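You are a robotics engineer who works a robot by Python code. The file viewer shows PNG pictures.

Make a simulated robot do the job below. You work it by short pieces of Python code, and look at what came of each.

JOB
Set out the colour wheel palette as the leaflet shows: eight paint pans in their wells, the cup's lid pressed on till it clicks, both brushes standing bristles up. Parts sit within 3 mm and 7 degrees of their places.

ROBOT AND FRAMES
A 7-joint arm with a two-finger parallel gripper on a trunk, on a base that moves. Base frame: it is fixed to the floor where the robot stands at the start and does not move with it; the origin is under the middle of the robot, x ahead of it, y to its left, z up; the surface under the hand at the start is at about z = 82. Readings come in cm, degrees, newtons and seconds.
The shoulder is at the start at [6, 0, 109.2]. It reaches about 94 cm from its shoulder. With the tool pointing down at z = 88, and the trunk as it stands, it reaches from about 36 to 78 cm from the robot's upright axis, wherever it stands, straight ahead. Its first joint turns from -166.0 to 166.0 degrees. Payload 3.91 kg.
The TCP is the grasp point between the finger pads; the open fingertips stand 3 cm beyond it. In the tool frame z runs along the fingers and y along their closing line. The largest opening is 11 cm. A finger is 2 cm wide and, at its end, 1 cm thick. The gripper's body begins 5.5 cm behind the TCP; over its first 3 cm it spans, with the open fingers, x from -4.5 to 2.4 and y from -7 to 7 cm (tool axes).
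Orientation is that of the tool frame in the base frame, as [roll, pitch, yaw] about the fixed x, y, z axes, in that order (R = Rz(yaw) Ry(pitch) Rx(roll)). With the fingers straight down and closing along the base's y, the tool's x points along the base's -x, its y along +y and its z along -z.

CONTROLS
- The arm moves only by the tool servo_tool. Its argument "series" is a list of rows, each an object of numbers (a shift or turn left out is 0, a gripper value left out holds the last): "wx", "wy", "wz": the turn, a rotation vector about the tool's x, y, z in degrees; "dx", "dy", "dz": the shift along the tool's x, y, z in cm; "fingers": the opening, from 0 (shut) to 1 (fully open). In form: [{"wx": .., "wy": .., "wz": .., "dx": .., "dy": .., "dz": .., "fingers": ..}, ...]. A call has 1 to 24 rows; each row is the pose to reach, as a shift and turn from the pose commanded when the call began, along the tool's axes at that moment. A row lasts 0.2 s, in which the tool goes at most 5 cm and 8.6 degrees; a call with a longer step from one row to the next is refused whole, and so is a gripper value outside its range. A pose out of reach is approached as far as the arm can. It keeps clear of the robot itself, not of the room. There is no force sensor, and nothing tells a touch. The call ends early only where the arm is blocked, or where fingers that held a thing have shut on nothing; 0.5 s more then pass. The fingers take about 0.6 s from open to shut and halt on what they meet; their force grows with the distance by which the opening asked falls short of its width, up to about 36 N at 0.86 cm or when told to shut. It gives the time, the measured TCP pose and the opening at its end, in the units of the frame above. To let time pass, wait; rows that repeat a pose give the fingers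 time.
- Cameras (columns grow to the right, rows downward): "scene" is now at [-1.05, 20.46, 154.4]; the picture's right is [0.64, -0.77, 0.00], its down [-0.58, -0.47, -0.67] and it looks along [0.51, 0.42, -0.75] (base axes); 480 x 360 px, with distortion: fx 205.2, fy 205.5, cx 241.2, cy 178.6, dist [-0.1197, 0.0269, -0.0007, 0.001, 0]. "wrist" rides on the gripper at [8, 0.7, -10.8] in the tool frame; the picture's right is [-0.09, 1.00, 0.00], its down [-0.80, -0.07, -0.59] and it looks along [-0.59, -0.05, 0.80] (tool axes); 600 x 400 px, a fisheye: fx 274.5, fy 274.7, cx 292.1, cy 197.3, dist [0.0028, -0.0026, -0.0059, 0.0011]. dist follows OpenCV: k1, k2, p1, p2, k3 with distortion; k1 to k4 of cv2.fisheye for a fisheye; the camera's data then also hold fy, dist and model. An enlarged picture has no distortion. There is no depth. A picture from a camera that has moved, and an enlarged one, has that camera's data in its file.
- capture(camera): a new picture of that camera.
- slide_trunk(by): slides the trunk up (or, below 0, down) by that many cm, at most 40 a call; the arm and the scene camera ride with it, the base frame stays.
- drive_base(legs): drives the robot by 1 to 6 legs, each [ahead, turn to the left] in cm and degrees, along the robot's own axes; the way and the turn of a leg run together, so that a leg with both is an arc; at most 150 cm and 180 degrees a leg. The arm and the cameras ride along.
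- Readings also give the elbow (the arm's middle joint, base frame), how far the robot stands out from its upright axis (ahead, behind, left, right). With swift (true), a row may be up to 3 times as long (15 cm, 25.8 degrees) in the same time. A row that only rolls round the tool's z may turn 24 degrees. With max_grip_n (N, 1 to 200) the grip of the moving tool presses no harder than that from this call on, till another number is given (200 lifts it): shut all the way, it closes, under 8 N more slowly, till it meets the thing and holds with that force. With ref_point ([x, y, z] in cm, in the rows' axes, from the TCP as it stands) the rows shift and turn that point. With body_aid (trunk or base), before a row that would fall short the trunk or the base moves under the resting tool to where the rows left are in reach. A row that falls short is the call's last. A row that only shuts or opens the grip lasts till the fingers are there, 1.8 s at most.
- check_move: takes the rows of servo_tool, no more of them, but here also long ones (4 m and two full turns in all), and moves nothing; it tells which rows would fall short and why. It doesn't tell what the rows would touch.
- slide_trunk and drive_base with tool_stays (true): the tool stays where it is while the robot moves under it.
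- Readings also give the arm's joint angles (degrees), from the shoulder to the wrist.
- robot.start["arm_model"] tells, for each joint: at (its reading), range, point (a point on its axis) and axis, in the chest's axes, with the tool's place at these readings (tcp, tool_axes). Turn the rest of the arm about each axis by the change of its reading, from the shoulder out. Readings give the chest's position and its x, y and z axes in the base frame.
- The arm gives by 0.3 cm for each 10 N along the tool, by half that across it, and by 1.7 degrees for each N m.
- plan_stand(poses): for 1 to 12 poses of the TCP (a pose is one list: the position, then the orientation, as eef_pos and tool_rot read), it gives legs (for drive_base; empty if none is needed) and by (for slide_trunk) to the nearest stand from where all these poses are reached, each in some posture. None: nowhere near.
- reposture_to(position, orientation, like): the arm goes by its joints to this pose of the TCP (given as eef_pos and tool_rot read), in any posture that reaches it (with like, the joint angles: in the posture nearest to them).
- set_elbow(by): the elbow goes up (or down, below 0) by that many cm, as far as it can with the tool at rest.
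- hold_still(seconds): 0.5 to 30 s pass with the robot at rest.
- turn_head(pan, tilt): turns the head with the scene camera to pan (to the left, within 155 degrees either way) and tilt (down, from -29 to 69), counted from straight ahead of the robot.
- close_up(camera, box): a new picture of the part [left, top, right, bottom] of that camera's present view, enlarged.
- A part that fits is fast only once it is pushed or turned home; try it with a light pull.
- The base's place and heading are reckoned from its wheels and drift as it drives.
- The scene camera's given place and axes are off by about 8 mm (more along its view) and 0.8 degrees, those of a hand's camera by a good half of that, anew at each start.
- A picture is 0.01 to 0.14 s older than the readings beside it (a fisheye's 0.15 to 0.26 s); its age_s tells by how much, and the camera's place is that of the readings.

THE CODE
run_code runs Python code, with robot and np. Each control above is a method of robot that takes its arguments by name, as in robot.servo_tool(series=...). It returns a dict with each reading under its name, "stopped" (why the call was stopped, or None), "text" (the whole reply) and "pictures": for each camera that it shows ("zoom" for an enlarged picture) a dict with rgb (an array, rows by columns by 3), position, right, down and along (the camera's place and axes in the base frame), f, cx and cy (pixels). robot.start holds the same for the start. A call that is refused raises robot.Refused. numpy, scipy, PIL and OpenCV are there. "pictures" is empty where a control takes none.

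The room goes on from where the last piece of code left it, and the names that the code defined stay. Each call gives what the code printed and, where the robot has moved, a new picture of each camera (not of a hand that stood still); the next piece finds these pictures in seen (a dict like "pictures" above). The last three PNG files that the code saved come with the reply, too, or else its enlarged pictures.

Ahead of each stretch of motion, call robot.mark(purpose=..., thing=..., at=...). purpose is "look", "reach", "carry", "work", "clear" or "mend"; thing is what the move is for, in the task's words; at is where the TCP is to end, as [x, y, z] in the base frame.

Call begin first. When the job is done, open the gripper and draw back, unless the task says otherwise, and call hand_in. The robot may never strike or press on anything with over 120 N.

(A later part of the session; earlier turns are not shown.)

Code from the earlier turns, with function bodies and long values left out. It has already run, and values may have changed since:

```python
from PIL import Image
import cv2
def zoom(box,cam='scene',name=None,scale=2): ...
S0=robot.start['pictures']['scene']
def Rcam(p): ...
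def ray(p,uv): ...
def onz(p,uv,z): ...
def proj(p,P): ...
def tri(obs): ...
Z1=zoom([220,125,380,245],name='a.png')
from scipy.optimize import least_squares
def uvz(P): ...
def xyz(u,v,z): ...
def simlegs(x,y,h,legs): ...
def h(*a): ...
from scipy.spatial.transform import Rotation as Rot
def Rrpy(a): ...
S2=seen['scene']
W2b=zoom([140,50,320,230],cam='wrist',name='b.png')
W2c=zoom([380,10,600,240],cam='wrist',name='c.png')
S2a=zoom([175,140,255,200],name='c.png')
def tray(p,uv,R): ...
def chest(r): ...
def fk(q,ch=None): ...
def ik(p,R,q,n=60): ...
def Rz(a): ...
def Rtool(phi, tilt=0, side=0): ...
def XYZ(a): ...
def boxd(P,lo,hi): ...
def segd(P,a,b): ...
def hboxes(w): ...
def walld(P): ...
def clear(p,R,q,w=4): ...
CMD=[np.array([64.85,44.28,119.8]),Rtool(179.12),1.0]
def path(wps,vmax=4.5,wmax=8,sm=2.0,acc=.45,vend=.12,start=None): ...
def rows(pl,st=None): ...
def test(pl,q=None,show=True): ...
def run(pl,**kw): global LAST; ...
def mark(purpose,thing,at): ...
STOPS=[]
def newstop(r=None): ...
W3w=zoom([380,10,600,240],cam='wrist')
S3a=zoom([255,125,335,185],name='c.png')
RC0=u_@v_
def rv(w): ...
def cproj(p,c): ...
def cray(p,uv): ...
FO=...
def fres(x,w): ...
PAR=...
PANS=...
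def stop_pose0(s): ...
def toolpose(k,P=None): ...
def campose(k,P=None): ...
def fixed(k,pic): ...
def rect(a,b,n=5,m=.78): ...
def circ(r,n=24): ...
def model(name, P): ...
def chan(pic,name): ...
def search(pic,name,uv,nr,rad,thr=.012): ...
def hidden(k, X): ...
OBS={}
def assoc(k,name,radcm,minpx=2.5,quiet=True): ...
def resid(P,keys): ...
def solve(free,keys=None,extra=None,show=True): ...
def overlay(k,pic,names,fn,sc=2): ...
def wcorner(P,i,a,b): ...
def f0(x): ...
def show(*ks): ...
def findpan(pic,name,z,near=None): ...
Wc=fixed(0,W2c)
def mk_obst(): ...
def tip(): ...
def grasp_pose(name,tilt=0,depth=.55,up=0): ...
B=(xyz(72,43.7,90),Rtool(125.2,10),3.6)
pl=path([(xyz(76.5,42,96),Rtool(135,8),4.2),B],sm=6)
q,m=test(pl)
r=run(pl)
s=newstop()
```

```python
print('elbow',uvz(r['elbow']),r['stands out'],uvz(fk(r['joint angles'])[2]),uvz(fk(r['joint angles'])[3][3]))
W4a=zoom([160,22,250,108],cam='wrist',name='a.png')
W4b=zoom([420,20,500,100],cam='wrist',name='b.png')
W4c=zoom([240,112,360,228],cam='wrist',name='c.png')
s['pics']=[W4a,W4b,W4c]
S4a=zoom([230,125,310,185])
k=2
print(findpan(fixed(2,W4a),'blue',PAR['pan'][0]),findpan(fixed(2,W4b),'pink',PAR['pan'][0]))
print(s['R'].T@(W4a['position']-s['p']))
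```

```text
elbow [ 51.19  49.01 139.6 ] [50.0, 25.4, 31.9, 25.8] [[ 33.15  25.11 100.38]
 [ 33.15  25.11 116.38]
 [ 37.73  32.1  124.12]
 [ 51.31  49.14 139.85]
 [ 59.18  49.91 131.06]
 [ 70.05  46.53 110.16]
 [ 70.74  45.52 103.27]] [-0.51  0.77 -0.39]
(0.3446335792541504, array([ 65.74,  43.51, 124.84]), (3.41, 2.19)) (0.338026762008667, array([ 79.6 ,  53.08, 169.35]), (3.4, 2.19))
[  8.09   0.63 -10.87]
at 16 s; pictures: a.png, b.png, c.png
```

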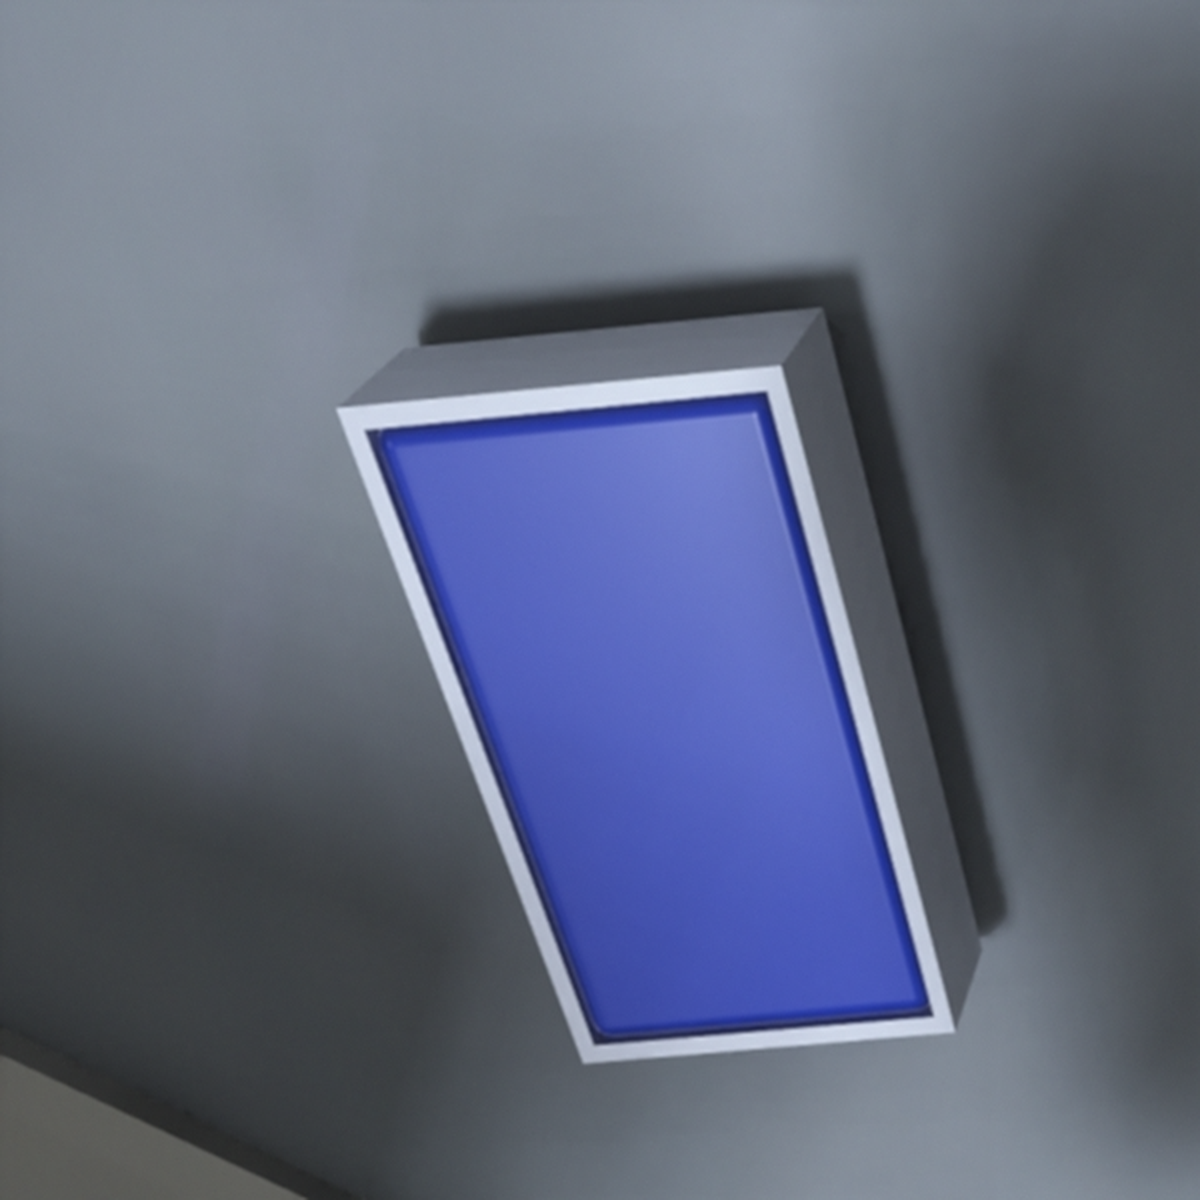

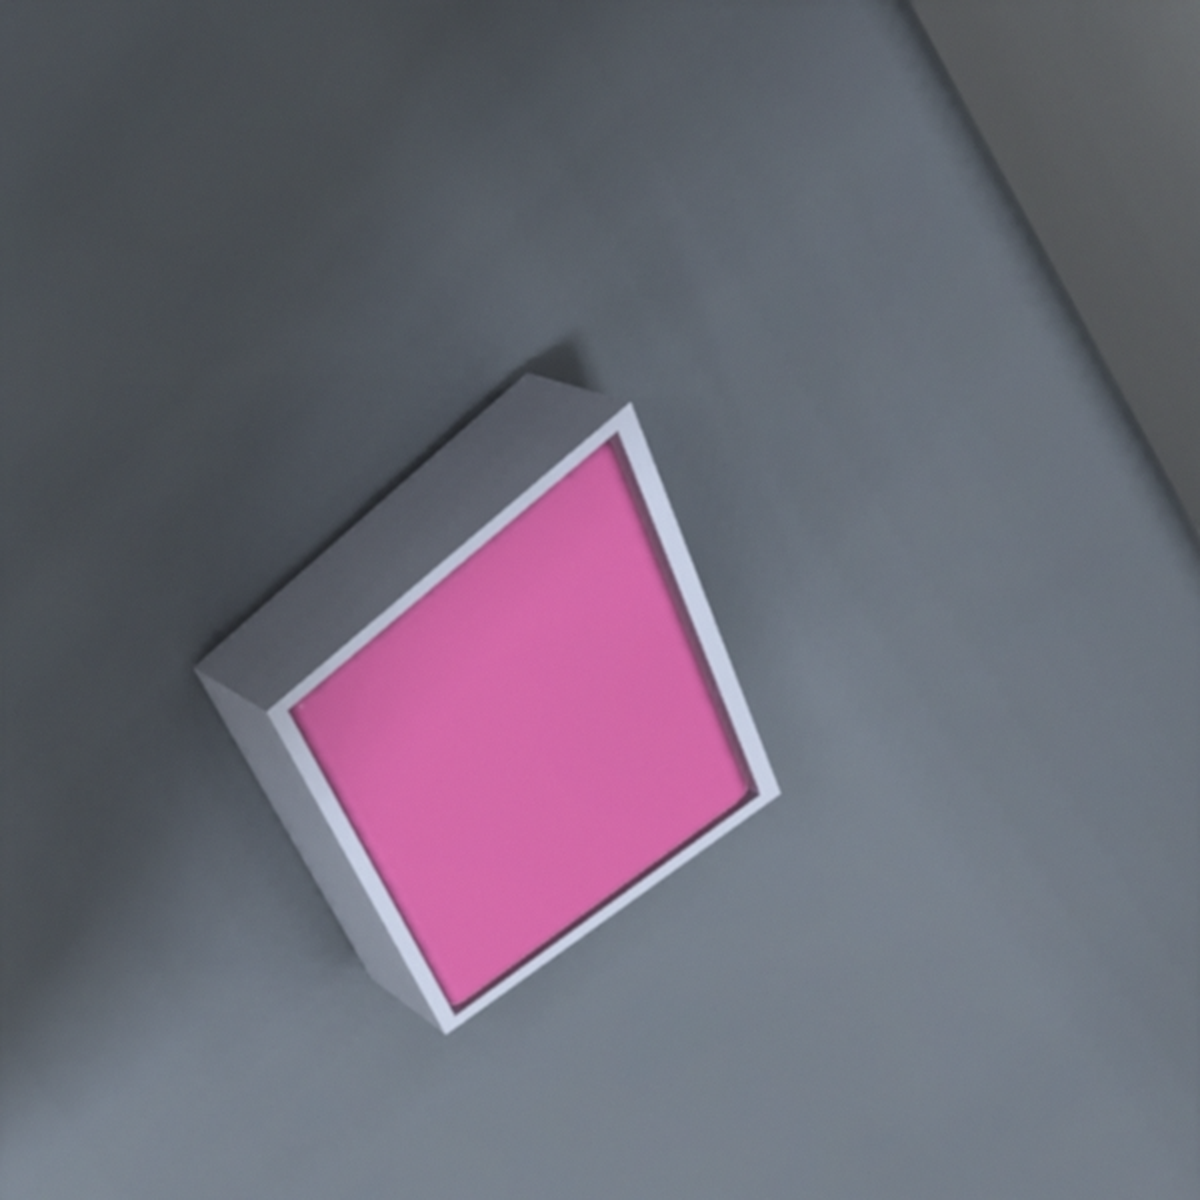

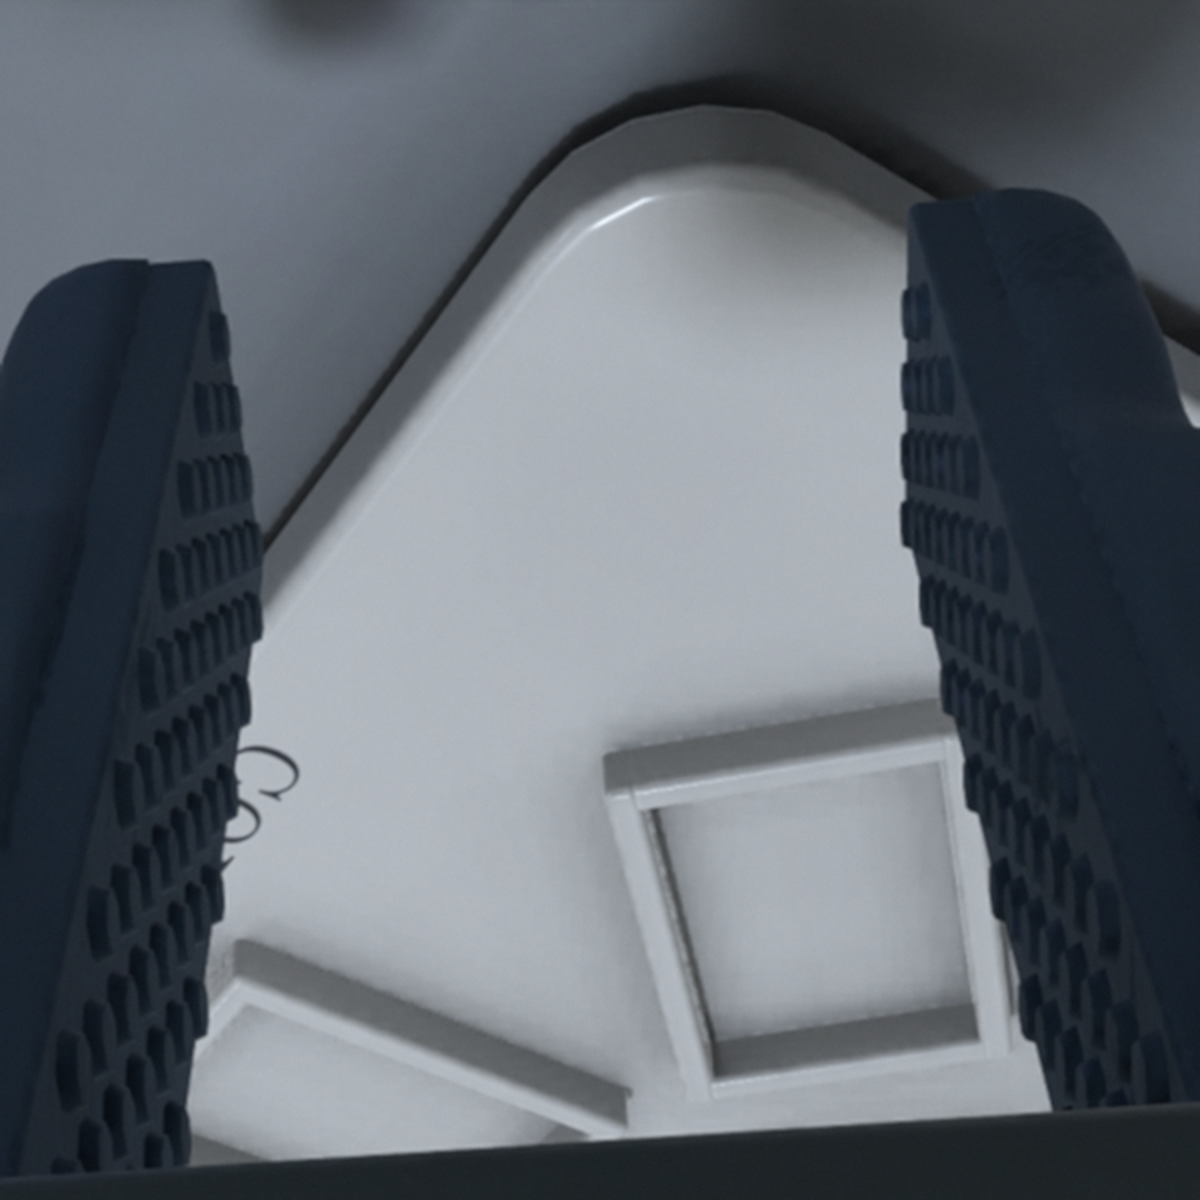

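```python
FO+= [(W4c,h(212,259),-1,1,3.58),(W4c,h(908,204),1,1,3.58)]
pts=[(W4a,'blue',1,-1,(336,408)),(W4a,'blue',1,1,(781,365)),(W4a,'blue',-1,1,(956,1031)),(W4a,'blue',-1,-1,(583,1064)),(W4b,'pink',1,1,(632,402)),(W4b,'pink',1,-1,(267,711)),(W4b,'pink',-1,1,(780,793)),(W4b,'pink',-1,-1,(446,1035))]
for pic,n,a,b,uv in pts: print(n,uvz(onz(fixed(2,pic),h(*uv),83.15)))
PAR['s2']=np.r_[-XYZ([.28,.2,0]),0,0,0]
for rad in (.2,.12,.08):
    for n in ('blue','pink'): assoc(2,n,rad)
    solve(['s2'],keys=[(2,'blue'),(2,'pink')])
show('s2')
def allfree(): return ['pal','pd','he','fing','fo','pan']+sorted({n for k,n in OBS if n in PANS})+['s%d'%k for k in sorted({k for k,n in OBS})]
solve(allfree(),show=False)
for rad in (.15,.08):
    for n in ('blue','pink','pal'): assoc(2,n,rad)
    solve(allfree(),show=rad<.1)
show(*allfree())
def height(k,pic,top,bot,z):
    f=fixed(k,pic);X=onz(f,top,z);return least_squares(lambda x:proj(f,X-[0,0,x[0]])-bot,[1.]).x[0]
print('pan h',height(2,W4a,h(781,365),h(822,307),PAR['pan'][0]),height(2,W4a,h(336,408),h(406,349),PAR['pan'][0]),height(2,W4a,h(956,1031),h(981,948),PAR['pan'][0]),height(2,W4b,h(267,711),h(194,669),PAR['pan'][0]))
print('rim h',height(2,W4c,h(606,800),h(603,753),PAR['pal'][2]),height(2,W4c,h(976,1042),h(972,1003),PAR['pal'][2]),height(2,W4c,h(237,980),h(238,938),PAR['pal'][2]))
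print('plate h',height(2,W4c,h(710,172),h(706,104),PAR['pal'][2]-.45))
overlay(2,W4c,['pal'],'a.png')
```

```text
blue [63.73 44.35 83.15]
blue [65.71 45.74 83.15]
blue [67.79 42.77 83.15]
blue [65.8  41.37 83.15]
pink [77.98 54.6  83.15]
pink [77.52 52.22 83.15]
pink [81.54 53.92 83.15]
pink [81.1  51.54 83.15]
res {(2, 'blue'): (56, 0.64), (2, 'pink'): (56, 0.41)}
res {(2, 'blue'): (56, 0.6), (2, 'pink'): (56, 0.36)}
res {(2, 'blue'): (56, 0.63), (2, 'pink'): (56, 0.39)}
s2 [-0.142, -0.232, -0.059, -0.155, 0.104, 0.234]
res {(0, 'pal'): (586, 0.16), (1, 'pal'): (433, 0.27), (0, 'blue'): (56, 0.14), (0, 'pink'): (98, 0.16), (0, 'yellow'): (56, 0.18), (0, 'orange'): (56, 0.59), (0, 'purple'): (56, 0.61), (0, 'green'): (56, 0.41), (1, 'pink'): (72, 0.15), (1, 'yellow'): (69, 0.08), (1, 'orange'): (37, 0.13), (1, 'green'): (56, 0.35), (2, 'blue'): (56, 0.22), (2, 'pink'): (56, 0.27), (2, 'pal'): (3, 2.11)}
pal [82.641, 36.709, 83.595, -2.109]
pd [6.689, 1.862, 1.265, 0.26, 2.43, 2.878]
he [6.509, 0.137, -10.235, -0.436, 0.608, -0.094]
fing [0.962, 0.081]
fo [0.082, -0.007, -0.003]
pan [83.335, 1.688, 1.089, 1.809, 1.209]
blue [66.086, 43.124, 124.971]
green [81.324, -1.693, 180.964]
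orange [95.585, 18.774, 101.684]
pink [79.742, 52.591, 169.383]
purple [101.754, 11.289, 165.875]
yellow [98.425, 31.801, 91.085]
s0 [-0.07, -0.018, -0.021, -0.176, 0.04, 0.052]
s1 [0.068, 0.028, 0.036, 0.149, -0.126, -0.126]
s2 [0.002, -0.01, -0.014, 0.005, 0.018, 0.119]
pan h 1.1921791741110253 1.2173723942097268 1.213058067831747 1.186625792602399
rim h 0.5603782708053469 0.4660859615647215 0.5005363596745187
plate h 0.8743602114346659
at 16 s; pictures: a.png
```

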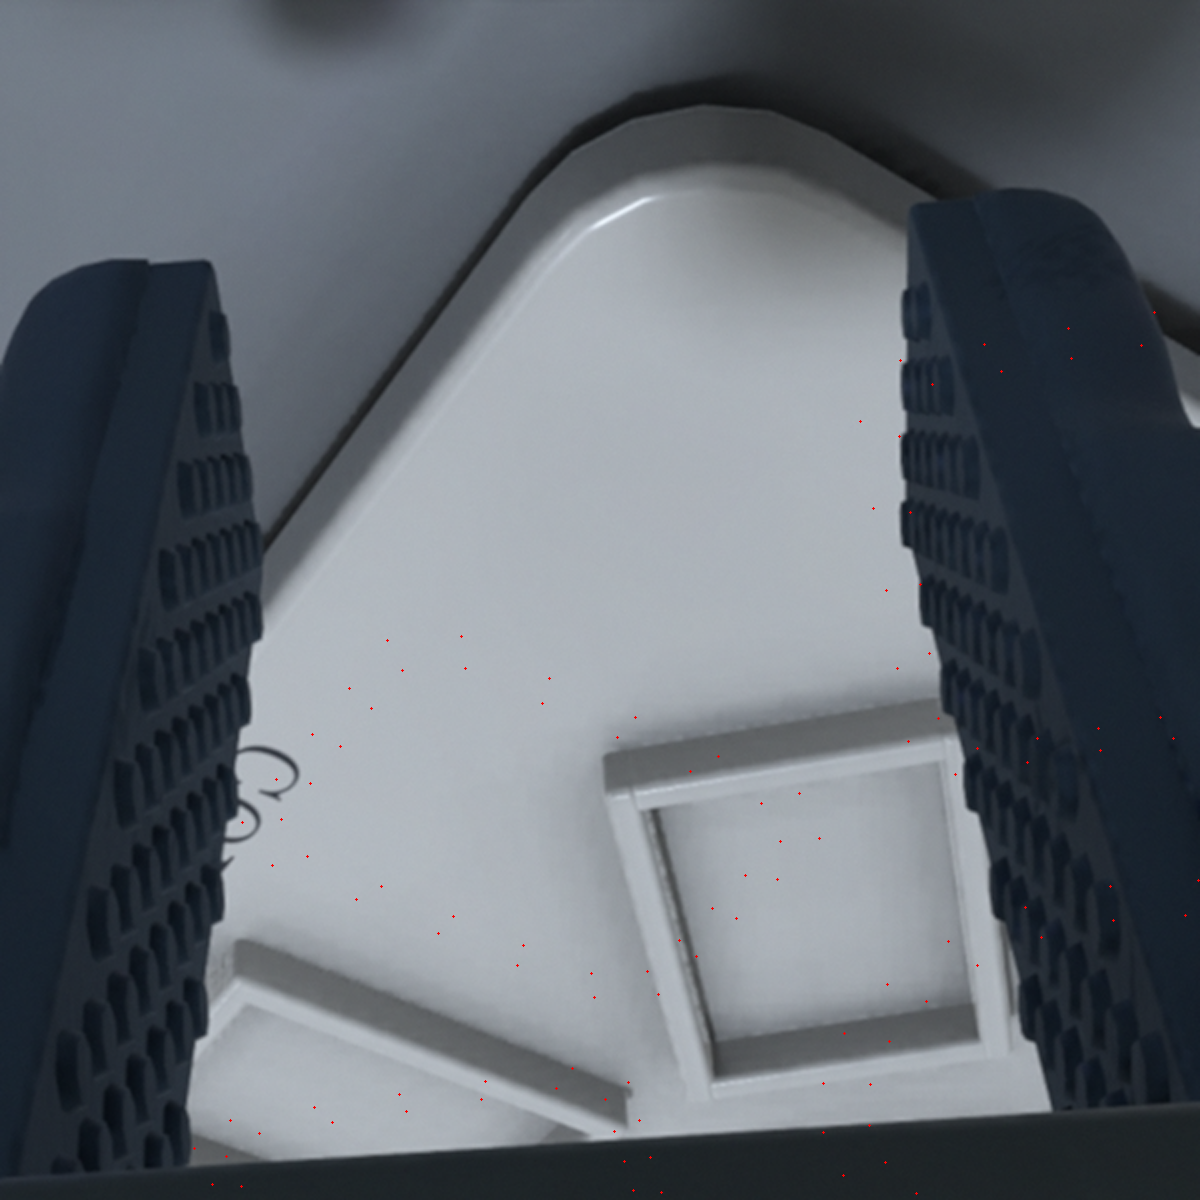

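```python
OBS.pop((2,'pal'),None)
S4b=zoom([190,130,270,190],name='a.png')
im=cv2.resize(S4b['rgb'],None,fx=2,fy=2,interpolation=cv2.INTER_CUBIC)
for q in proj(S4b,model('pal',PAR)[0]): cv2.circle(im,tuple(int(x*2) for x in q),1,(255,0,0),-1)
Image.fromarray(im).save('a.png')
W4d=zoom([235,100,465,235],cam='wrist',name='b.png')
f=fixed(2,W4c)
for uv in ((606,800),(962,735),(1008,1056),(692,1100),(237,980),(626,1132)): print(uvz(onz(f,h(*uv),83.6)))
```

```text
[76.31 37.57 83.6 ]
[78.43 39.63 83.6 ]
[81.37 36.54 83.6 ]
[79.16 34.55 83.6 ]
[74.65 34.01 83.6 ]
[78.88 33.83 83.6 ]
at 16 s; pictures: a.png, b.png
```

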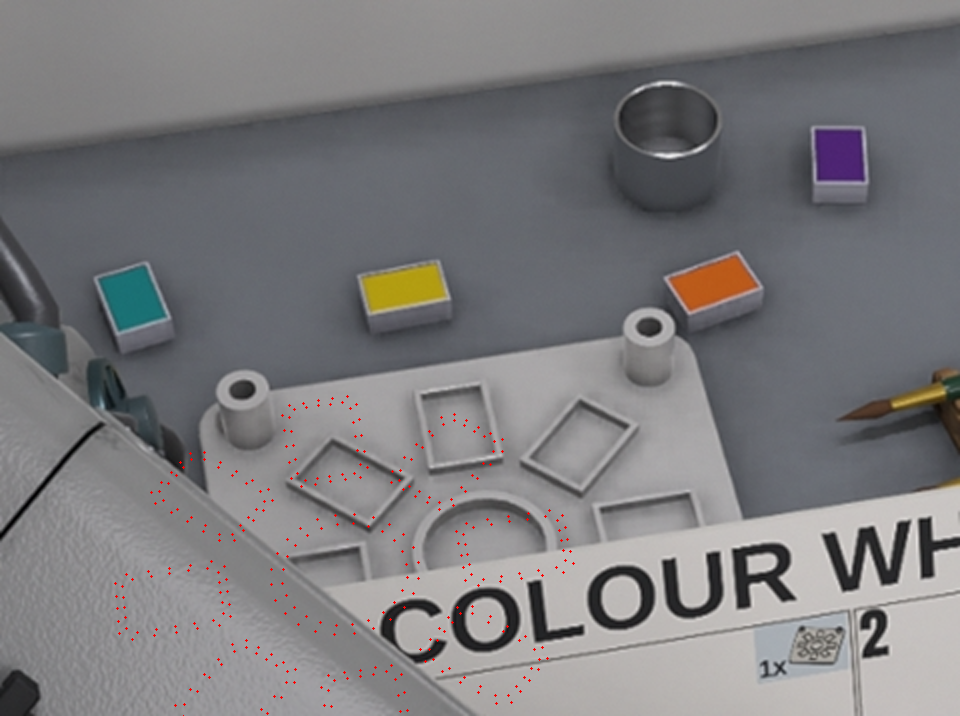

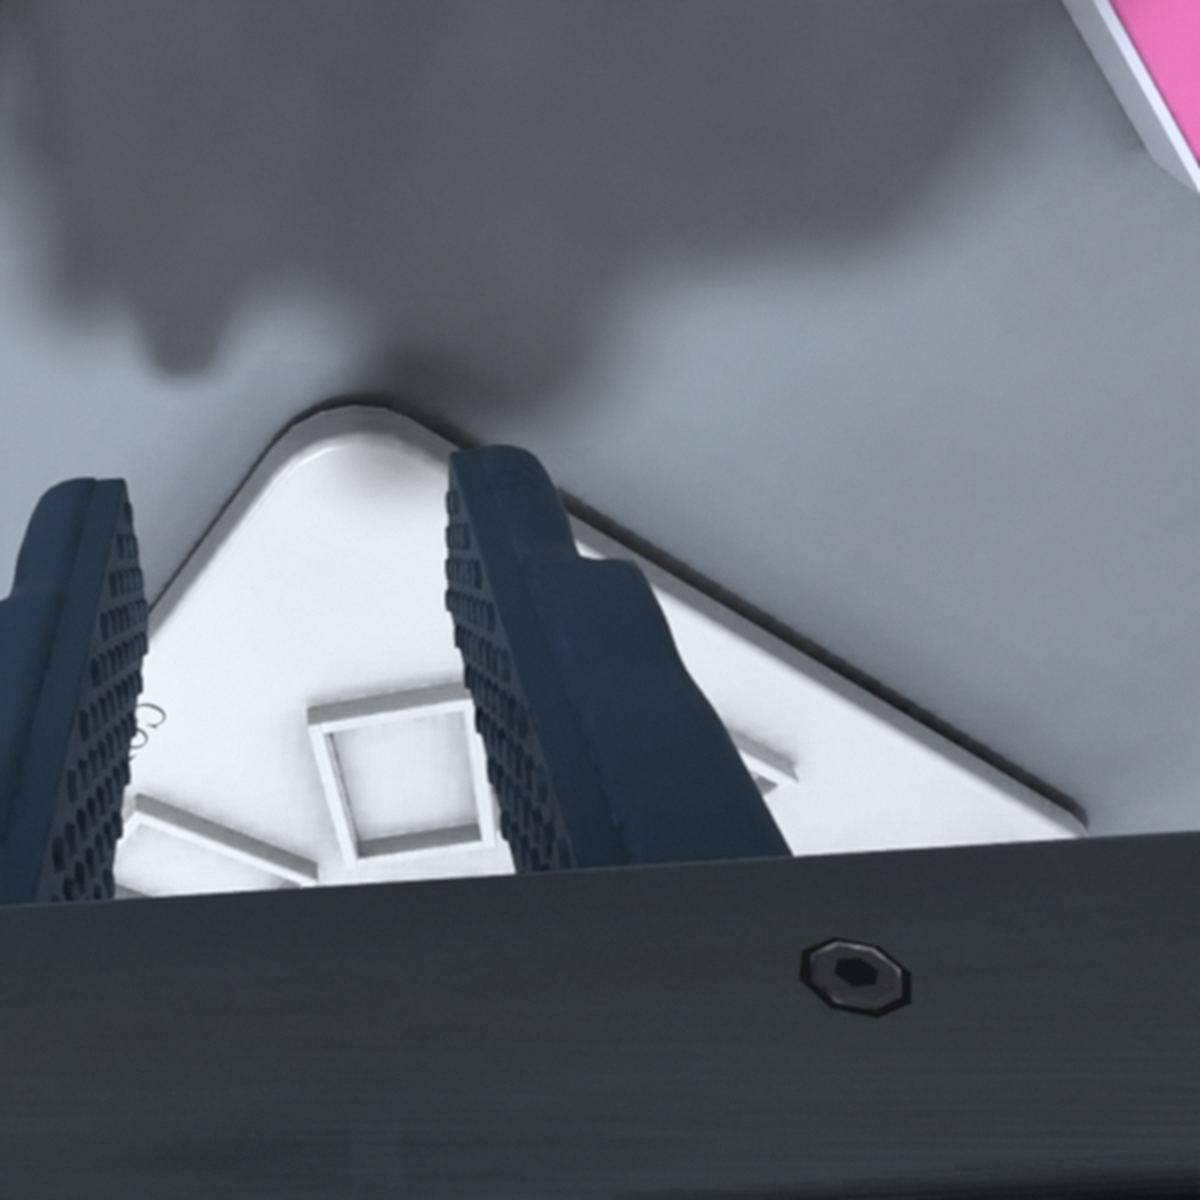

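```python
_model0=model
def model(name,P):
    if name.startswith('pal') and name!='pal':
        Q=dict(P);a=P[name];Q['pal']=np.array([a[0],a[1],P['pal'][2],a[2]]);return _model0('pal',Q)
    return _model0(name,P)
def new_epoch(tag):
    PAR[tag]=PAR['pal'][[0,1,3]].copy()
    for k,n in list(OBS):
        if n=='pal': OBS[(k,tag)]=OBS.pop((k,n))
new_epoch('palA')
def allfree(): return ['pal','pd','he','fing','fo','pan']+sorted({n for k,n in OBS if n in PANS or (n[:3]=='pal' and n!='pal')})+['s%d'%k for k in sorted({k for k,n in OBS})]
FOS=np.array([.05,.03,.05])
c=np.array([78.82,37.07])-6.69*np.array([np.cos(np.radians(133.3)),np.sin(np.radians(133.3))]);PAR['pal']=np.r_[c,83.6,-1.7]
for rad in (.15,.1,.08):
    assoc(2,'pal',rad);solve(['pal'],keys=[(2,'pal')],extra=lambda P:[(P['pal'][2]-83.6)/.01])
solve(allfree(),show=False);show(*allfree())
overlay(2,W4c,['pal'],'a.png')
OB=mk_obst()+XYZ([.55,0,.15])
g,Rg=grasp_pose('blue',10,.5)
pl=path([(g+[0,0,2.6]+XYZ([.4,0,0]),Rg),(g+[0,0,1.2],),(g,)],sm=1.0,vmax=3);q,m=test(pl)
print([uvz(x[0]-g) for x in pl])
```

```text
res {(2, 'pal'): (22, 0.28)}
res {(2, 'pal'): (22, 0.21)}
res {(2, 'pal'): (22, 0.22)}
pal [83.384, 32.194, 83.519, -1.936]
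pd [6.702, 1.866, 1.267, 0.261, 2.436, 2.883]
he [6.597, 0.135, -10.225, -0.485, 0.617, -0.086]
fing [0.962, 0.08]
fo [0.005, -0.007, -0.004]
pan [83.294, 1.691, 1.09, 1.812, 1.21]
blue [66.034, 43.155, 124.971]
green [81.278, -1.701, 180.937]
orange [95.566, 18.781, 101.674]
palA [82.617, 36.744, -2.119]
pink [79.707, 52.64, 169.402]
purple [101.74, 11.282, 165.863]
yellow [98.414, 31.824, 91.068]
s0 [-0.067, -0.022, -0.016, -0.164, 0.056, 0.045]
s1 [0.07, 0.047, 0.028, 0.146, -0.125, -0.143]
s2 [-0.003, -0.024, -0.012, -0.013, 0.013, 0.134]
6 rows; clear {'fing': 2.1, 'body': 1.2, 'cam': 7.3, 'wall': 3.3, 'wrist': 2.7, 'fore': 2.4, 'upper': 23.2, 'wallarm': 4.6} ikerr 0.00 q [-55.26  48.21 -21.65 128.3   43.36   8.74  51.45]
[array([5.5 , 0.1 , 4.03]), array([3.71, 0.07, 3.53]), array([1.29, 0.02, 2.84]), array([0.11, 0.  , 1.49]), array([ 0. , -0. ,  0.3]), array([0., 0., 0.])]
at 16 s; pictures: a.png
```

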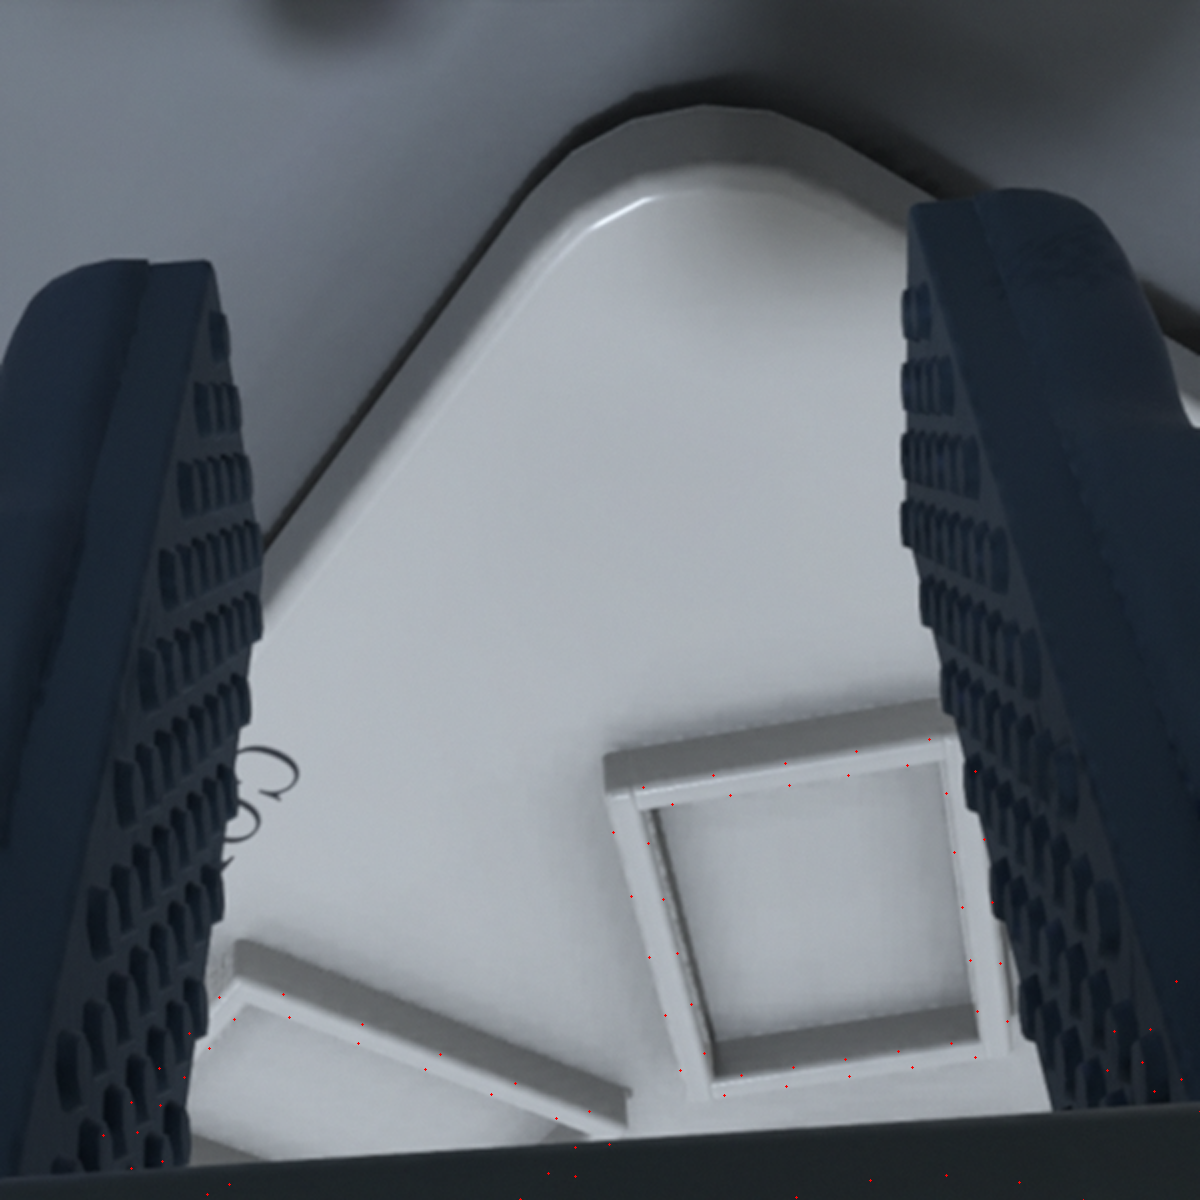

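```python
def cmderr(k): p,R=toolpose(k);c=STOPS[k]['cmd'];return p-c[0],np.degrees(Rot.from_matrix(R@c[1].T).as_rotvec())
for k in range(3): print(uvz(cmderr(k)[0]),cmderr(k)[1])
def bias(n=6): return np.mean([cmderr(k)[0] for k in range(max(0,len(STOPS)-n),len(STOPS))],0)
g,Rg=grasp_pose('blue',10,.5);g=g-bias()
pl=path([(g+[0,0,2.1]+XYZ([.4,0,0]),Rg),(g+[0,0,1.1],),(g,)],sm=.8,vmax=3);q,m=test(pl)
mark('reach','blue paint pan',g)
r=run(pl+[[g,Rg,0.0]],max_grip_n=12);s=newstop()
s['pics']=[zoom([245,100,355,205],cam='wrist',name='a.png')]
print(r['stands out'])
```

```text
[-0.04  0.01 -0.03] [-0.14 -0.    0.04]
[-0.05  0.16  0.03] [-0.03 -0.09 -0.05]
[ 0.13 -0.18 -0.05] [-0.16 -0.   -0.07]
6 rows; clear {'fing': 2.1, 'body': 1.3, 'cam': 7.3, 'wall': 3.3, 'wrist': 2.7, 'fore': 2.5, 'upper': 23.3, 'wallarm': 4.6} ikerr 0.00 q [-55.3   48.18 -21.68 128.32  43.37   8.76  51.46]
t 19.0 at [65.81 43.6  85.72] err [ 0.1   0.02 -0.05] [ 0.08 -0.1  -0.13] w 2.35 q [-55.5, 48.3, -21.9, 128.1, 42.8, 9.0, 52.0] trunk 116.37
[43.7, 25.4, 32.1, 25.8]
at 19 s; pictures: scene, wrist, a.png
```

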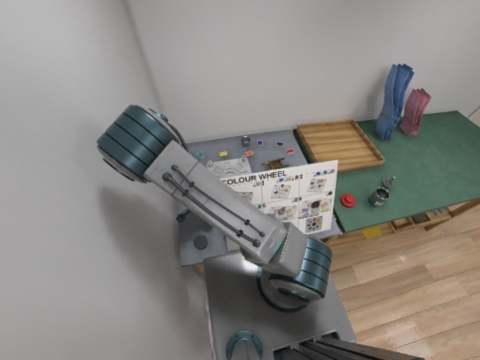

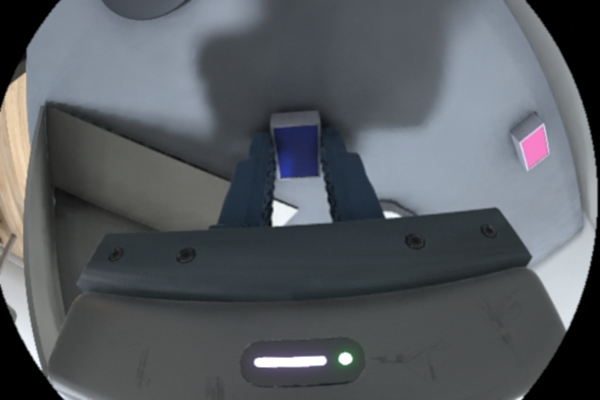

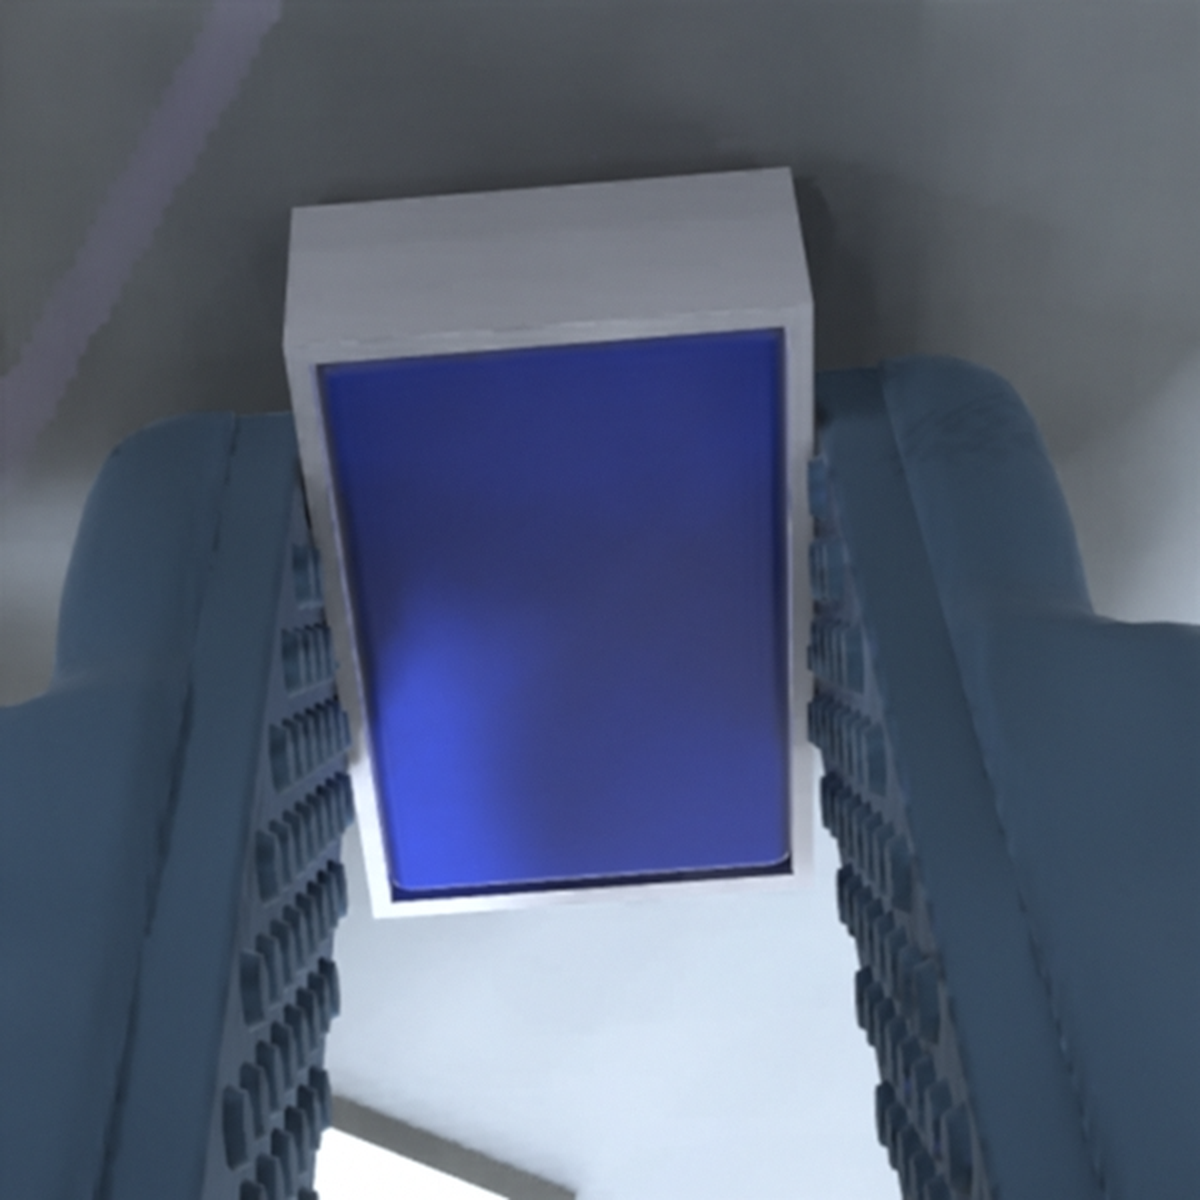

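```python
HELD={}
def fit_held(pic,tilt,fn=None):
    R0=Rtool(0,tilt).T@Rz(17.7);x=np.r_[tip()+R0@[0,0,.52],0,0,0]
    a,b=PAR['pan'][1:3];P,N=rect(a,b,13,.88);N=-N;Tg=np.cross(N,[0,0,1.]);c=PAR['he'][:3];Rc=RC0@rv(PAR['he'][3:])
    pr=lambda x,P:cproj(pic,(P@(rv(x[3:])@R0).T+x[:3]-c)@Rc)
    for rad in (25,10,4):
        uv=pr(x,P);tg=pr(x,P+.01*Tg)-uv;nn=pr(x,P+.01*N)-uv;nr=np.c_[-tg[:,1],tg[:,0]];nr/=np.linalg.norm(nr,axis=1)[:,None];nr*=np.sign((nr*nn).sum(1))[:,None]
        q,ok=search(pic,'pan',uv,nr,rad)
        f=lambda x:np.r_[((pr(x,P)-q)*nr).sum(1)[ok],x[3:]/[.3,2,1]]
        s=least_squares(lambda d:f(x+d),0*x,loss='soft_l1');x=x+s.x
    HELD.update(p=x[:3],R=rv(x[3:])@R0,tilt=tilt,R0=R0,w=x[3:])
    print('held: top centre rel. tip',R0.T@(x[:3]-tip()),'rot',x[3:],'n',ok.sum(),'res %.2f'%np.median(np.abs(s.fun)))
    return x
fit_held(s['pics'][0],10)
p,R=toolpose(3);print(uvz(p+R@HELD['p']))
WELL=dict(red=0,pink=1,purple=2,blue=3,teal=4,green=5,yellow=6,orange=7)
def well(i):
    u,v,z,yaw=PAR['pal'];return xyz(u,v,z)+Rz(17.7+yaw+45*i)@[PAR['pd'][0],0,0],yaw+45*i
def place_pose(name,phi,up):
    c,a=well(WELL[name]);a+=180*round((phi-a)/180)
    R=Rz(17.7+a)@HELD['R'].T if np.abs(HELD['w']).max()>.8 else Rtool(a,HELD['tilt'])
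    return c+[0,0,.7+up]-R@HELD['p'],R
hp,hR=place_pose('blue',135,1.4)
pl=path([(CMD[0]+XYZ([.6,0,2.2]),),(CMD[0]+XYZ([6.5,-1,3.2]),),(hp+[0,0,.6],hR),(hp,)],sm=2,vmax=4);q,m=test(pl)
assert min(m.values())>1
mark('carry','blue paint pan',place_pose('blue',135,0)[0])
r=run(pl);s=newstop()
HP=zoom([245,100,355,205],cam='wrist')
s['pics']=[zoom([225,70,375,220],cam='wrist',name='a.png'),zoom([130,100,260,230],cam='wrist',name='b.png'),zoom([340,90,470,220],cam='wrist',name='c.png')]
fit_held(HP,10)
```

```text
held: top centre rel. tip [-0.09  0.01  0.47] rot [ 0.   -0.85  0.1 ] n 52 res 0.02
[66.18 43.09 83.27]
7 rows; clear {'fing': 2.9, 'body': 1.6, 'cam': 7.4, 'wall': 3.6, 'wrist': 2.8, 'fore': 2.2, 'upper': 20.6, 'wallarm': 4.7} ikerr 0.00 q [-40.45  49.66 -25.47 113.9   33.87  19.14  37.77]
t 20.8 at [78.43 37.38 88.15] err [ 0.02 -0.13  0.04] [-0.11 -0.05  0.06] w 2.34 q [-39.9, 49.5, -25.0, 114.0, 33.3, 18.9, 38.0] trunk 116.37
held: top centre rel. tip [-0.1   0.01  0.46] rot [-0.05 -0.88  0.01] n 52 res 0.02
at 21 s; pictures: scene, wrist, a.png, b.png, c.png
```

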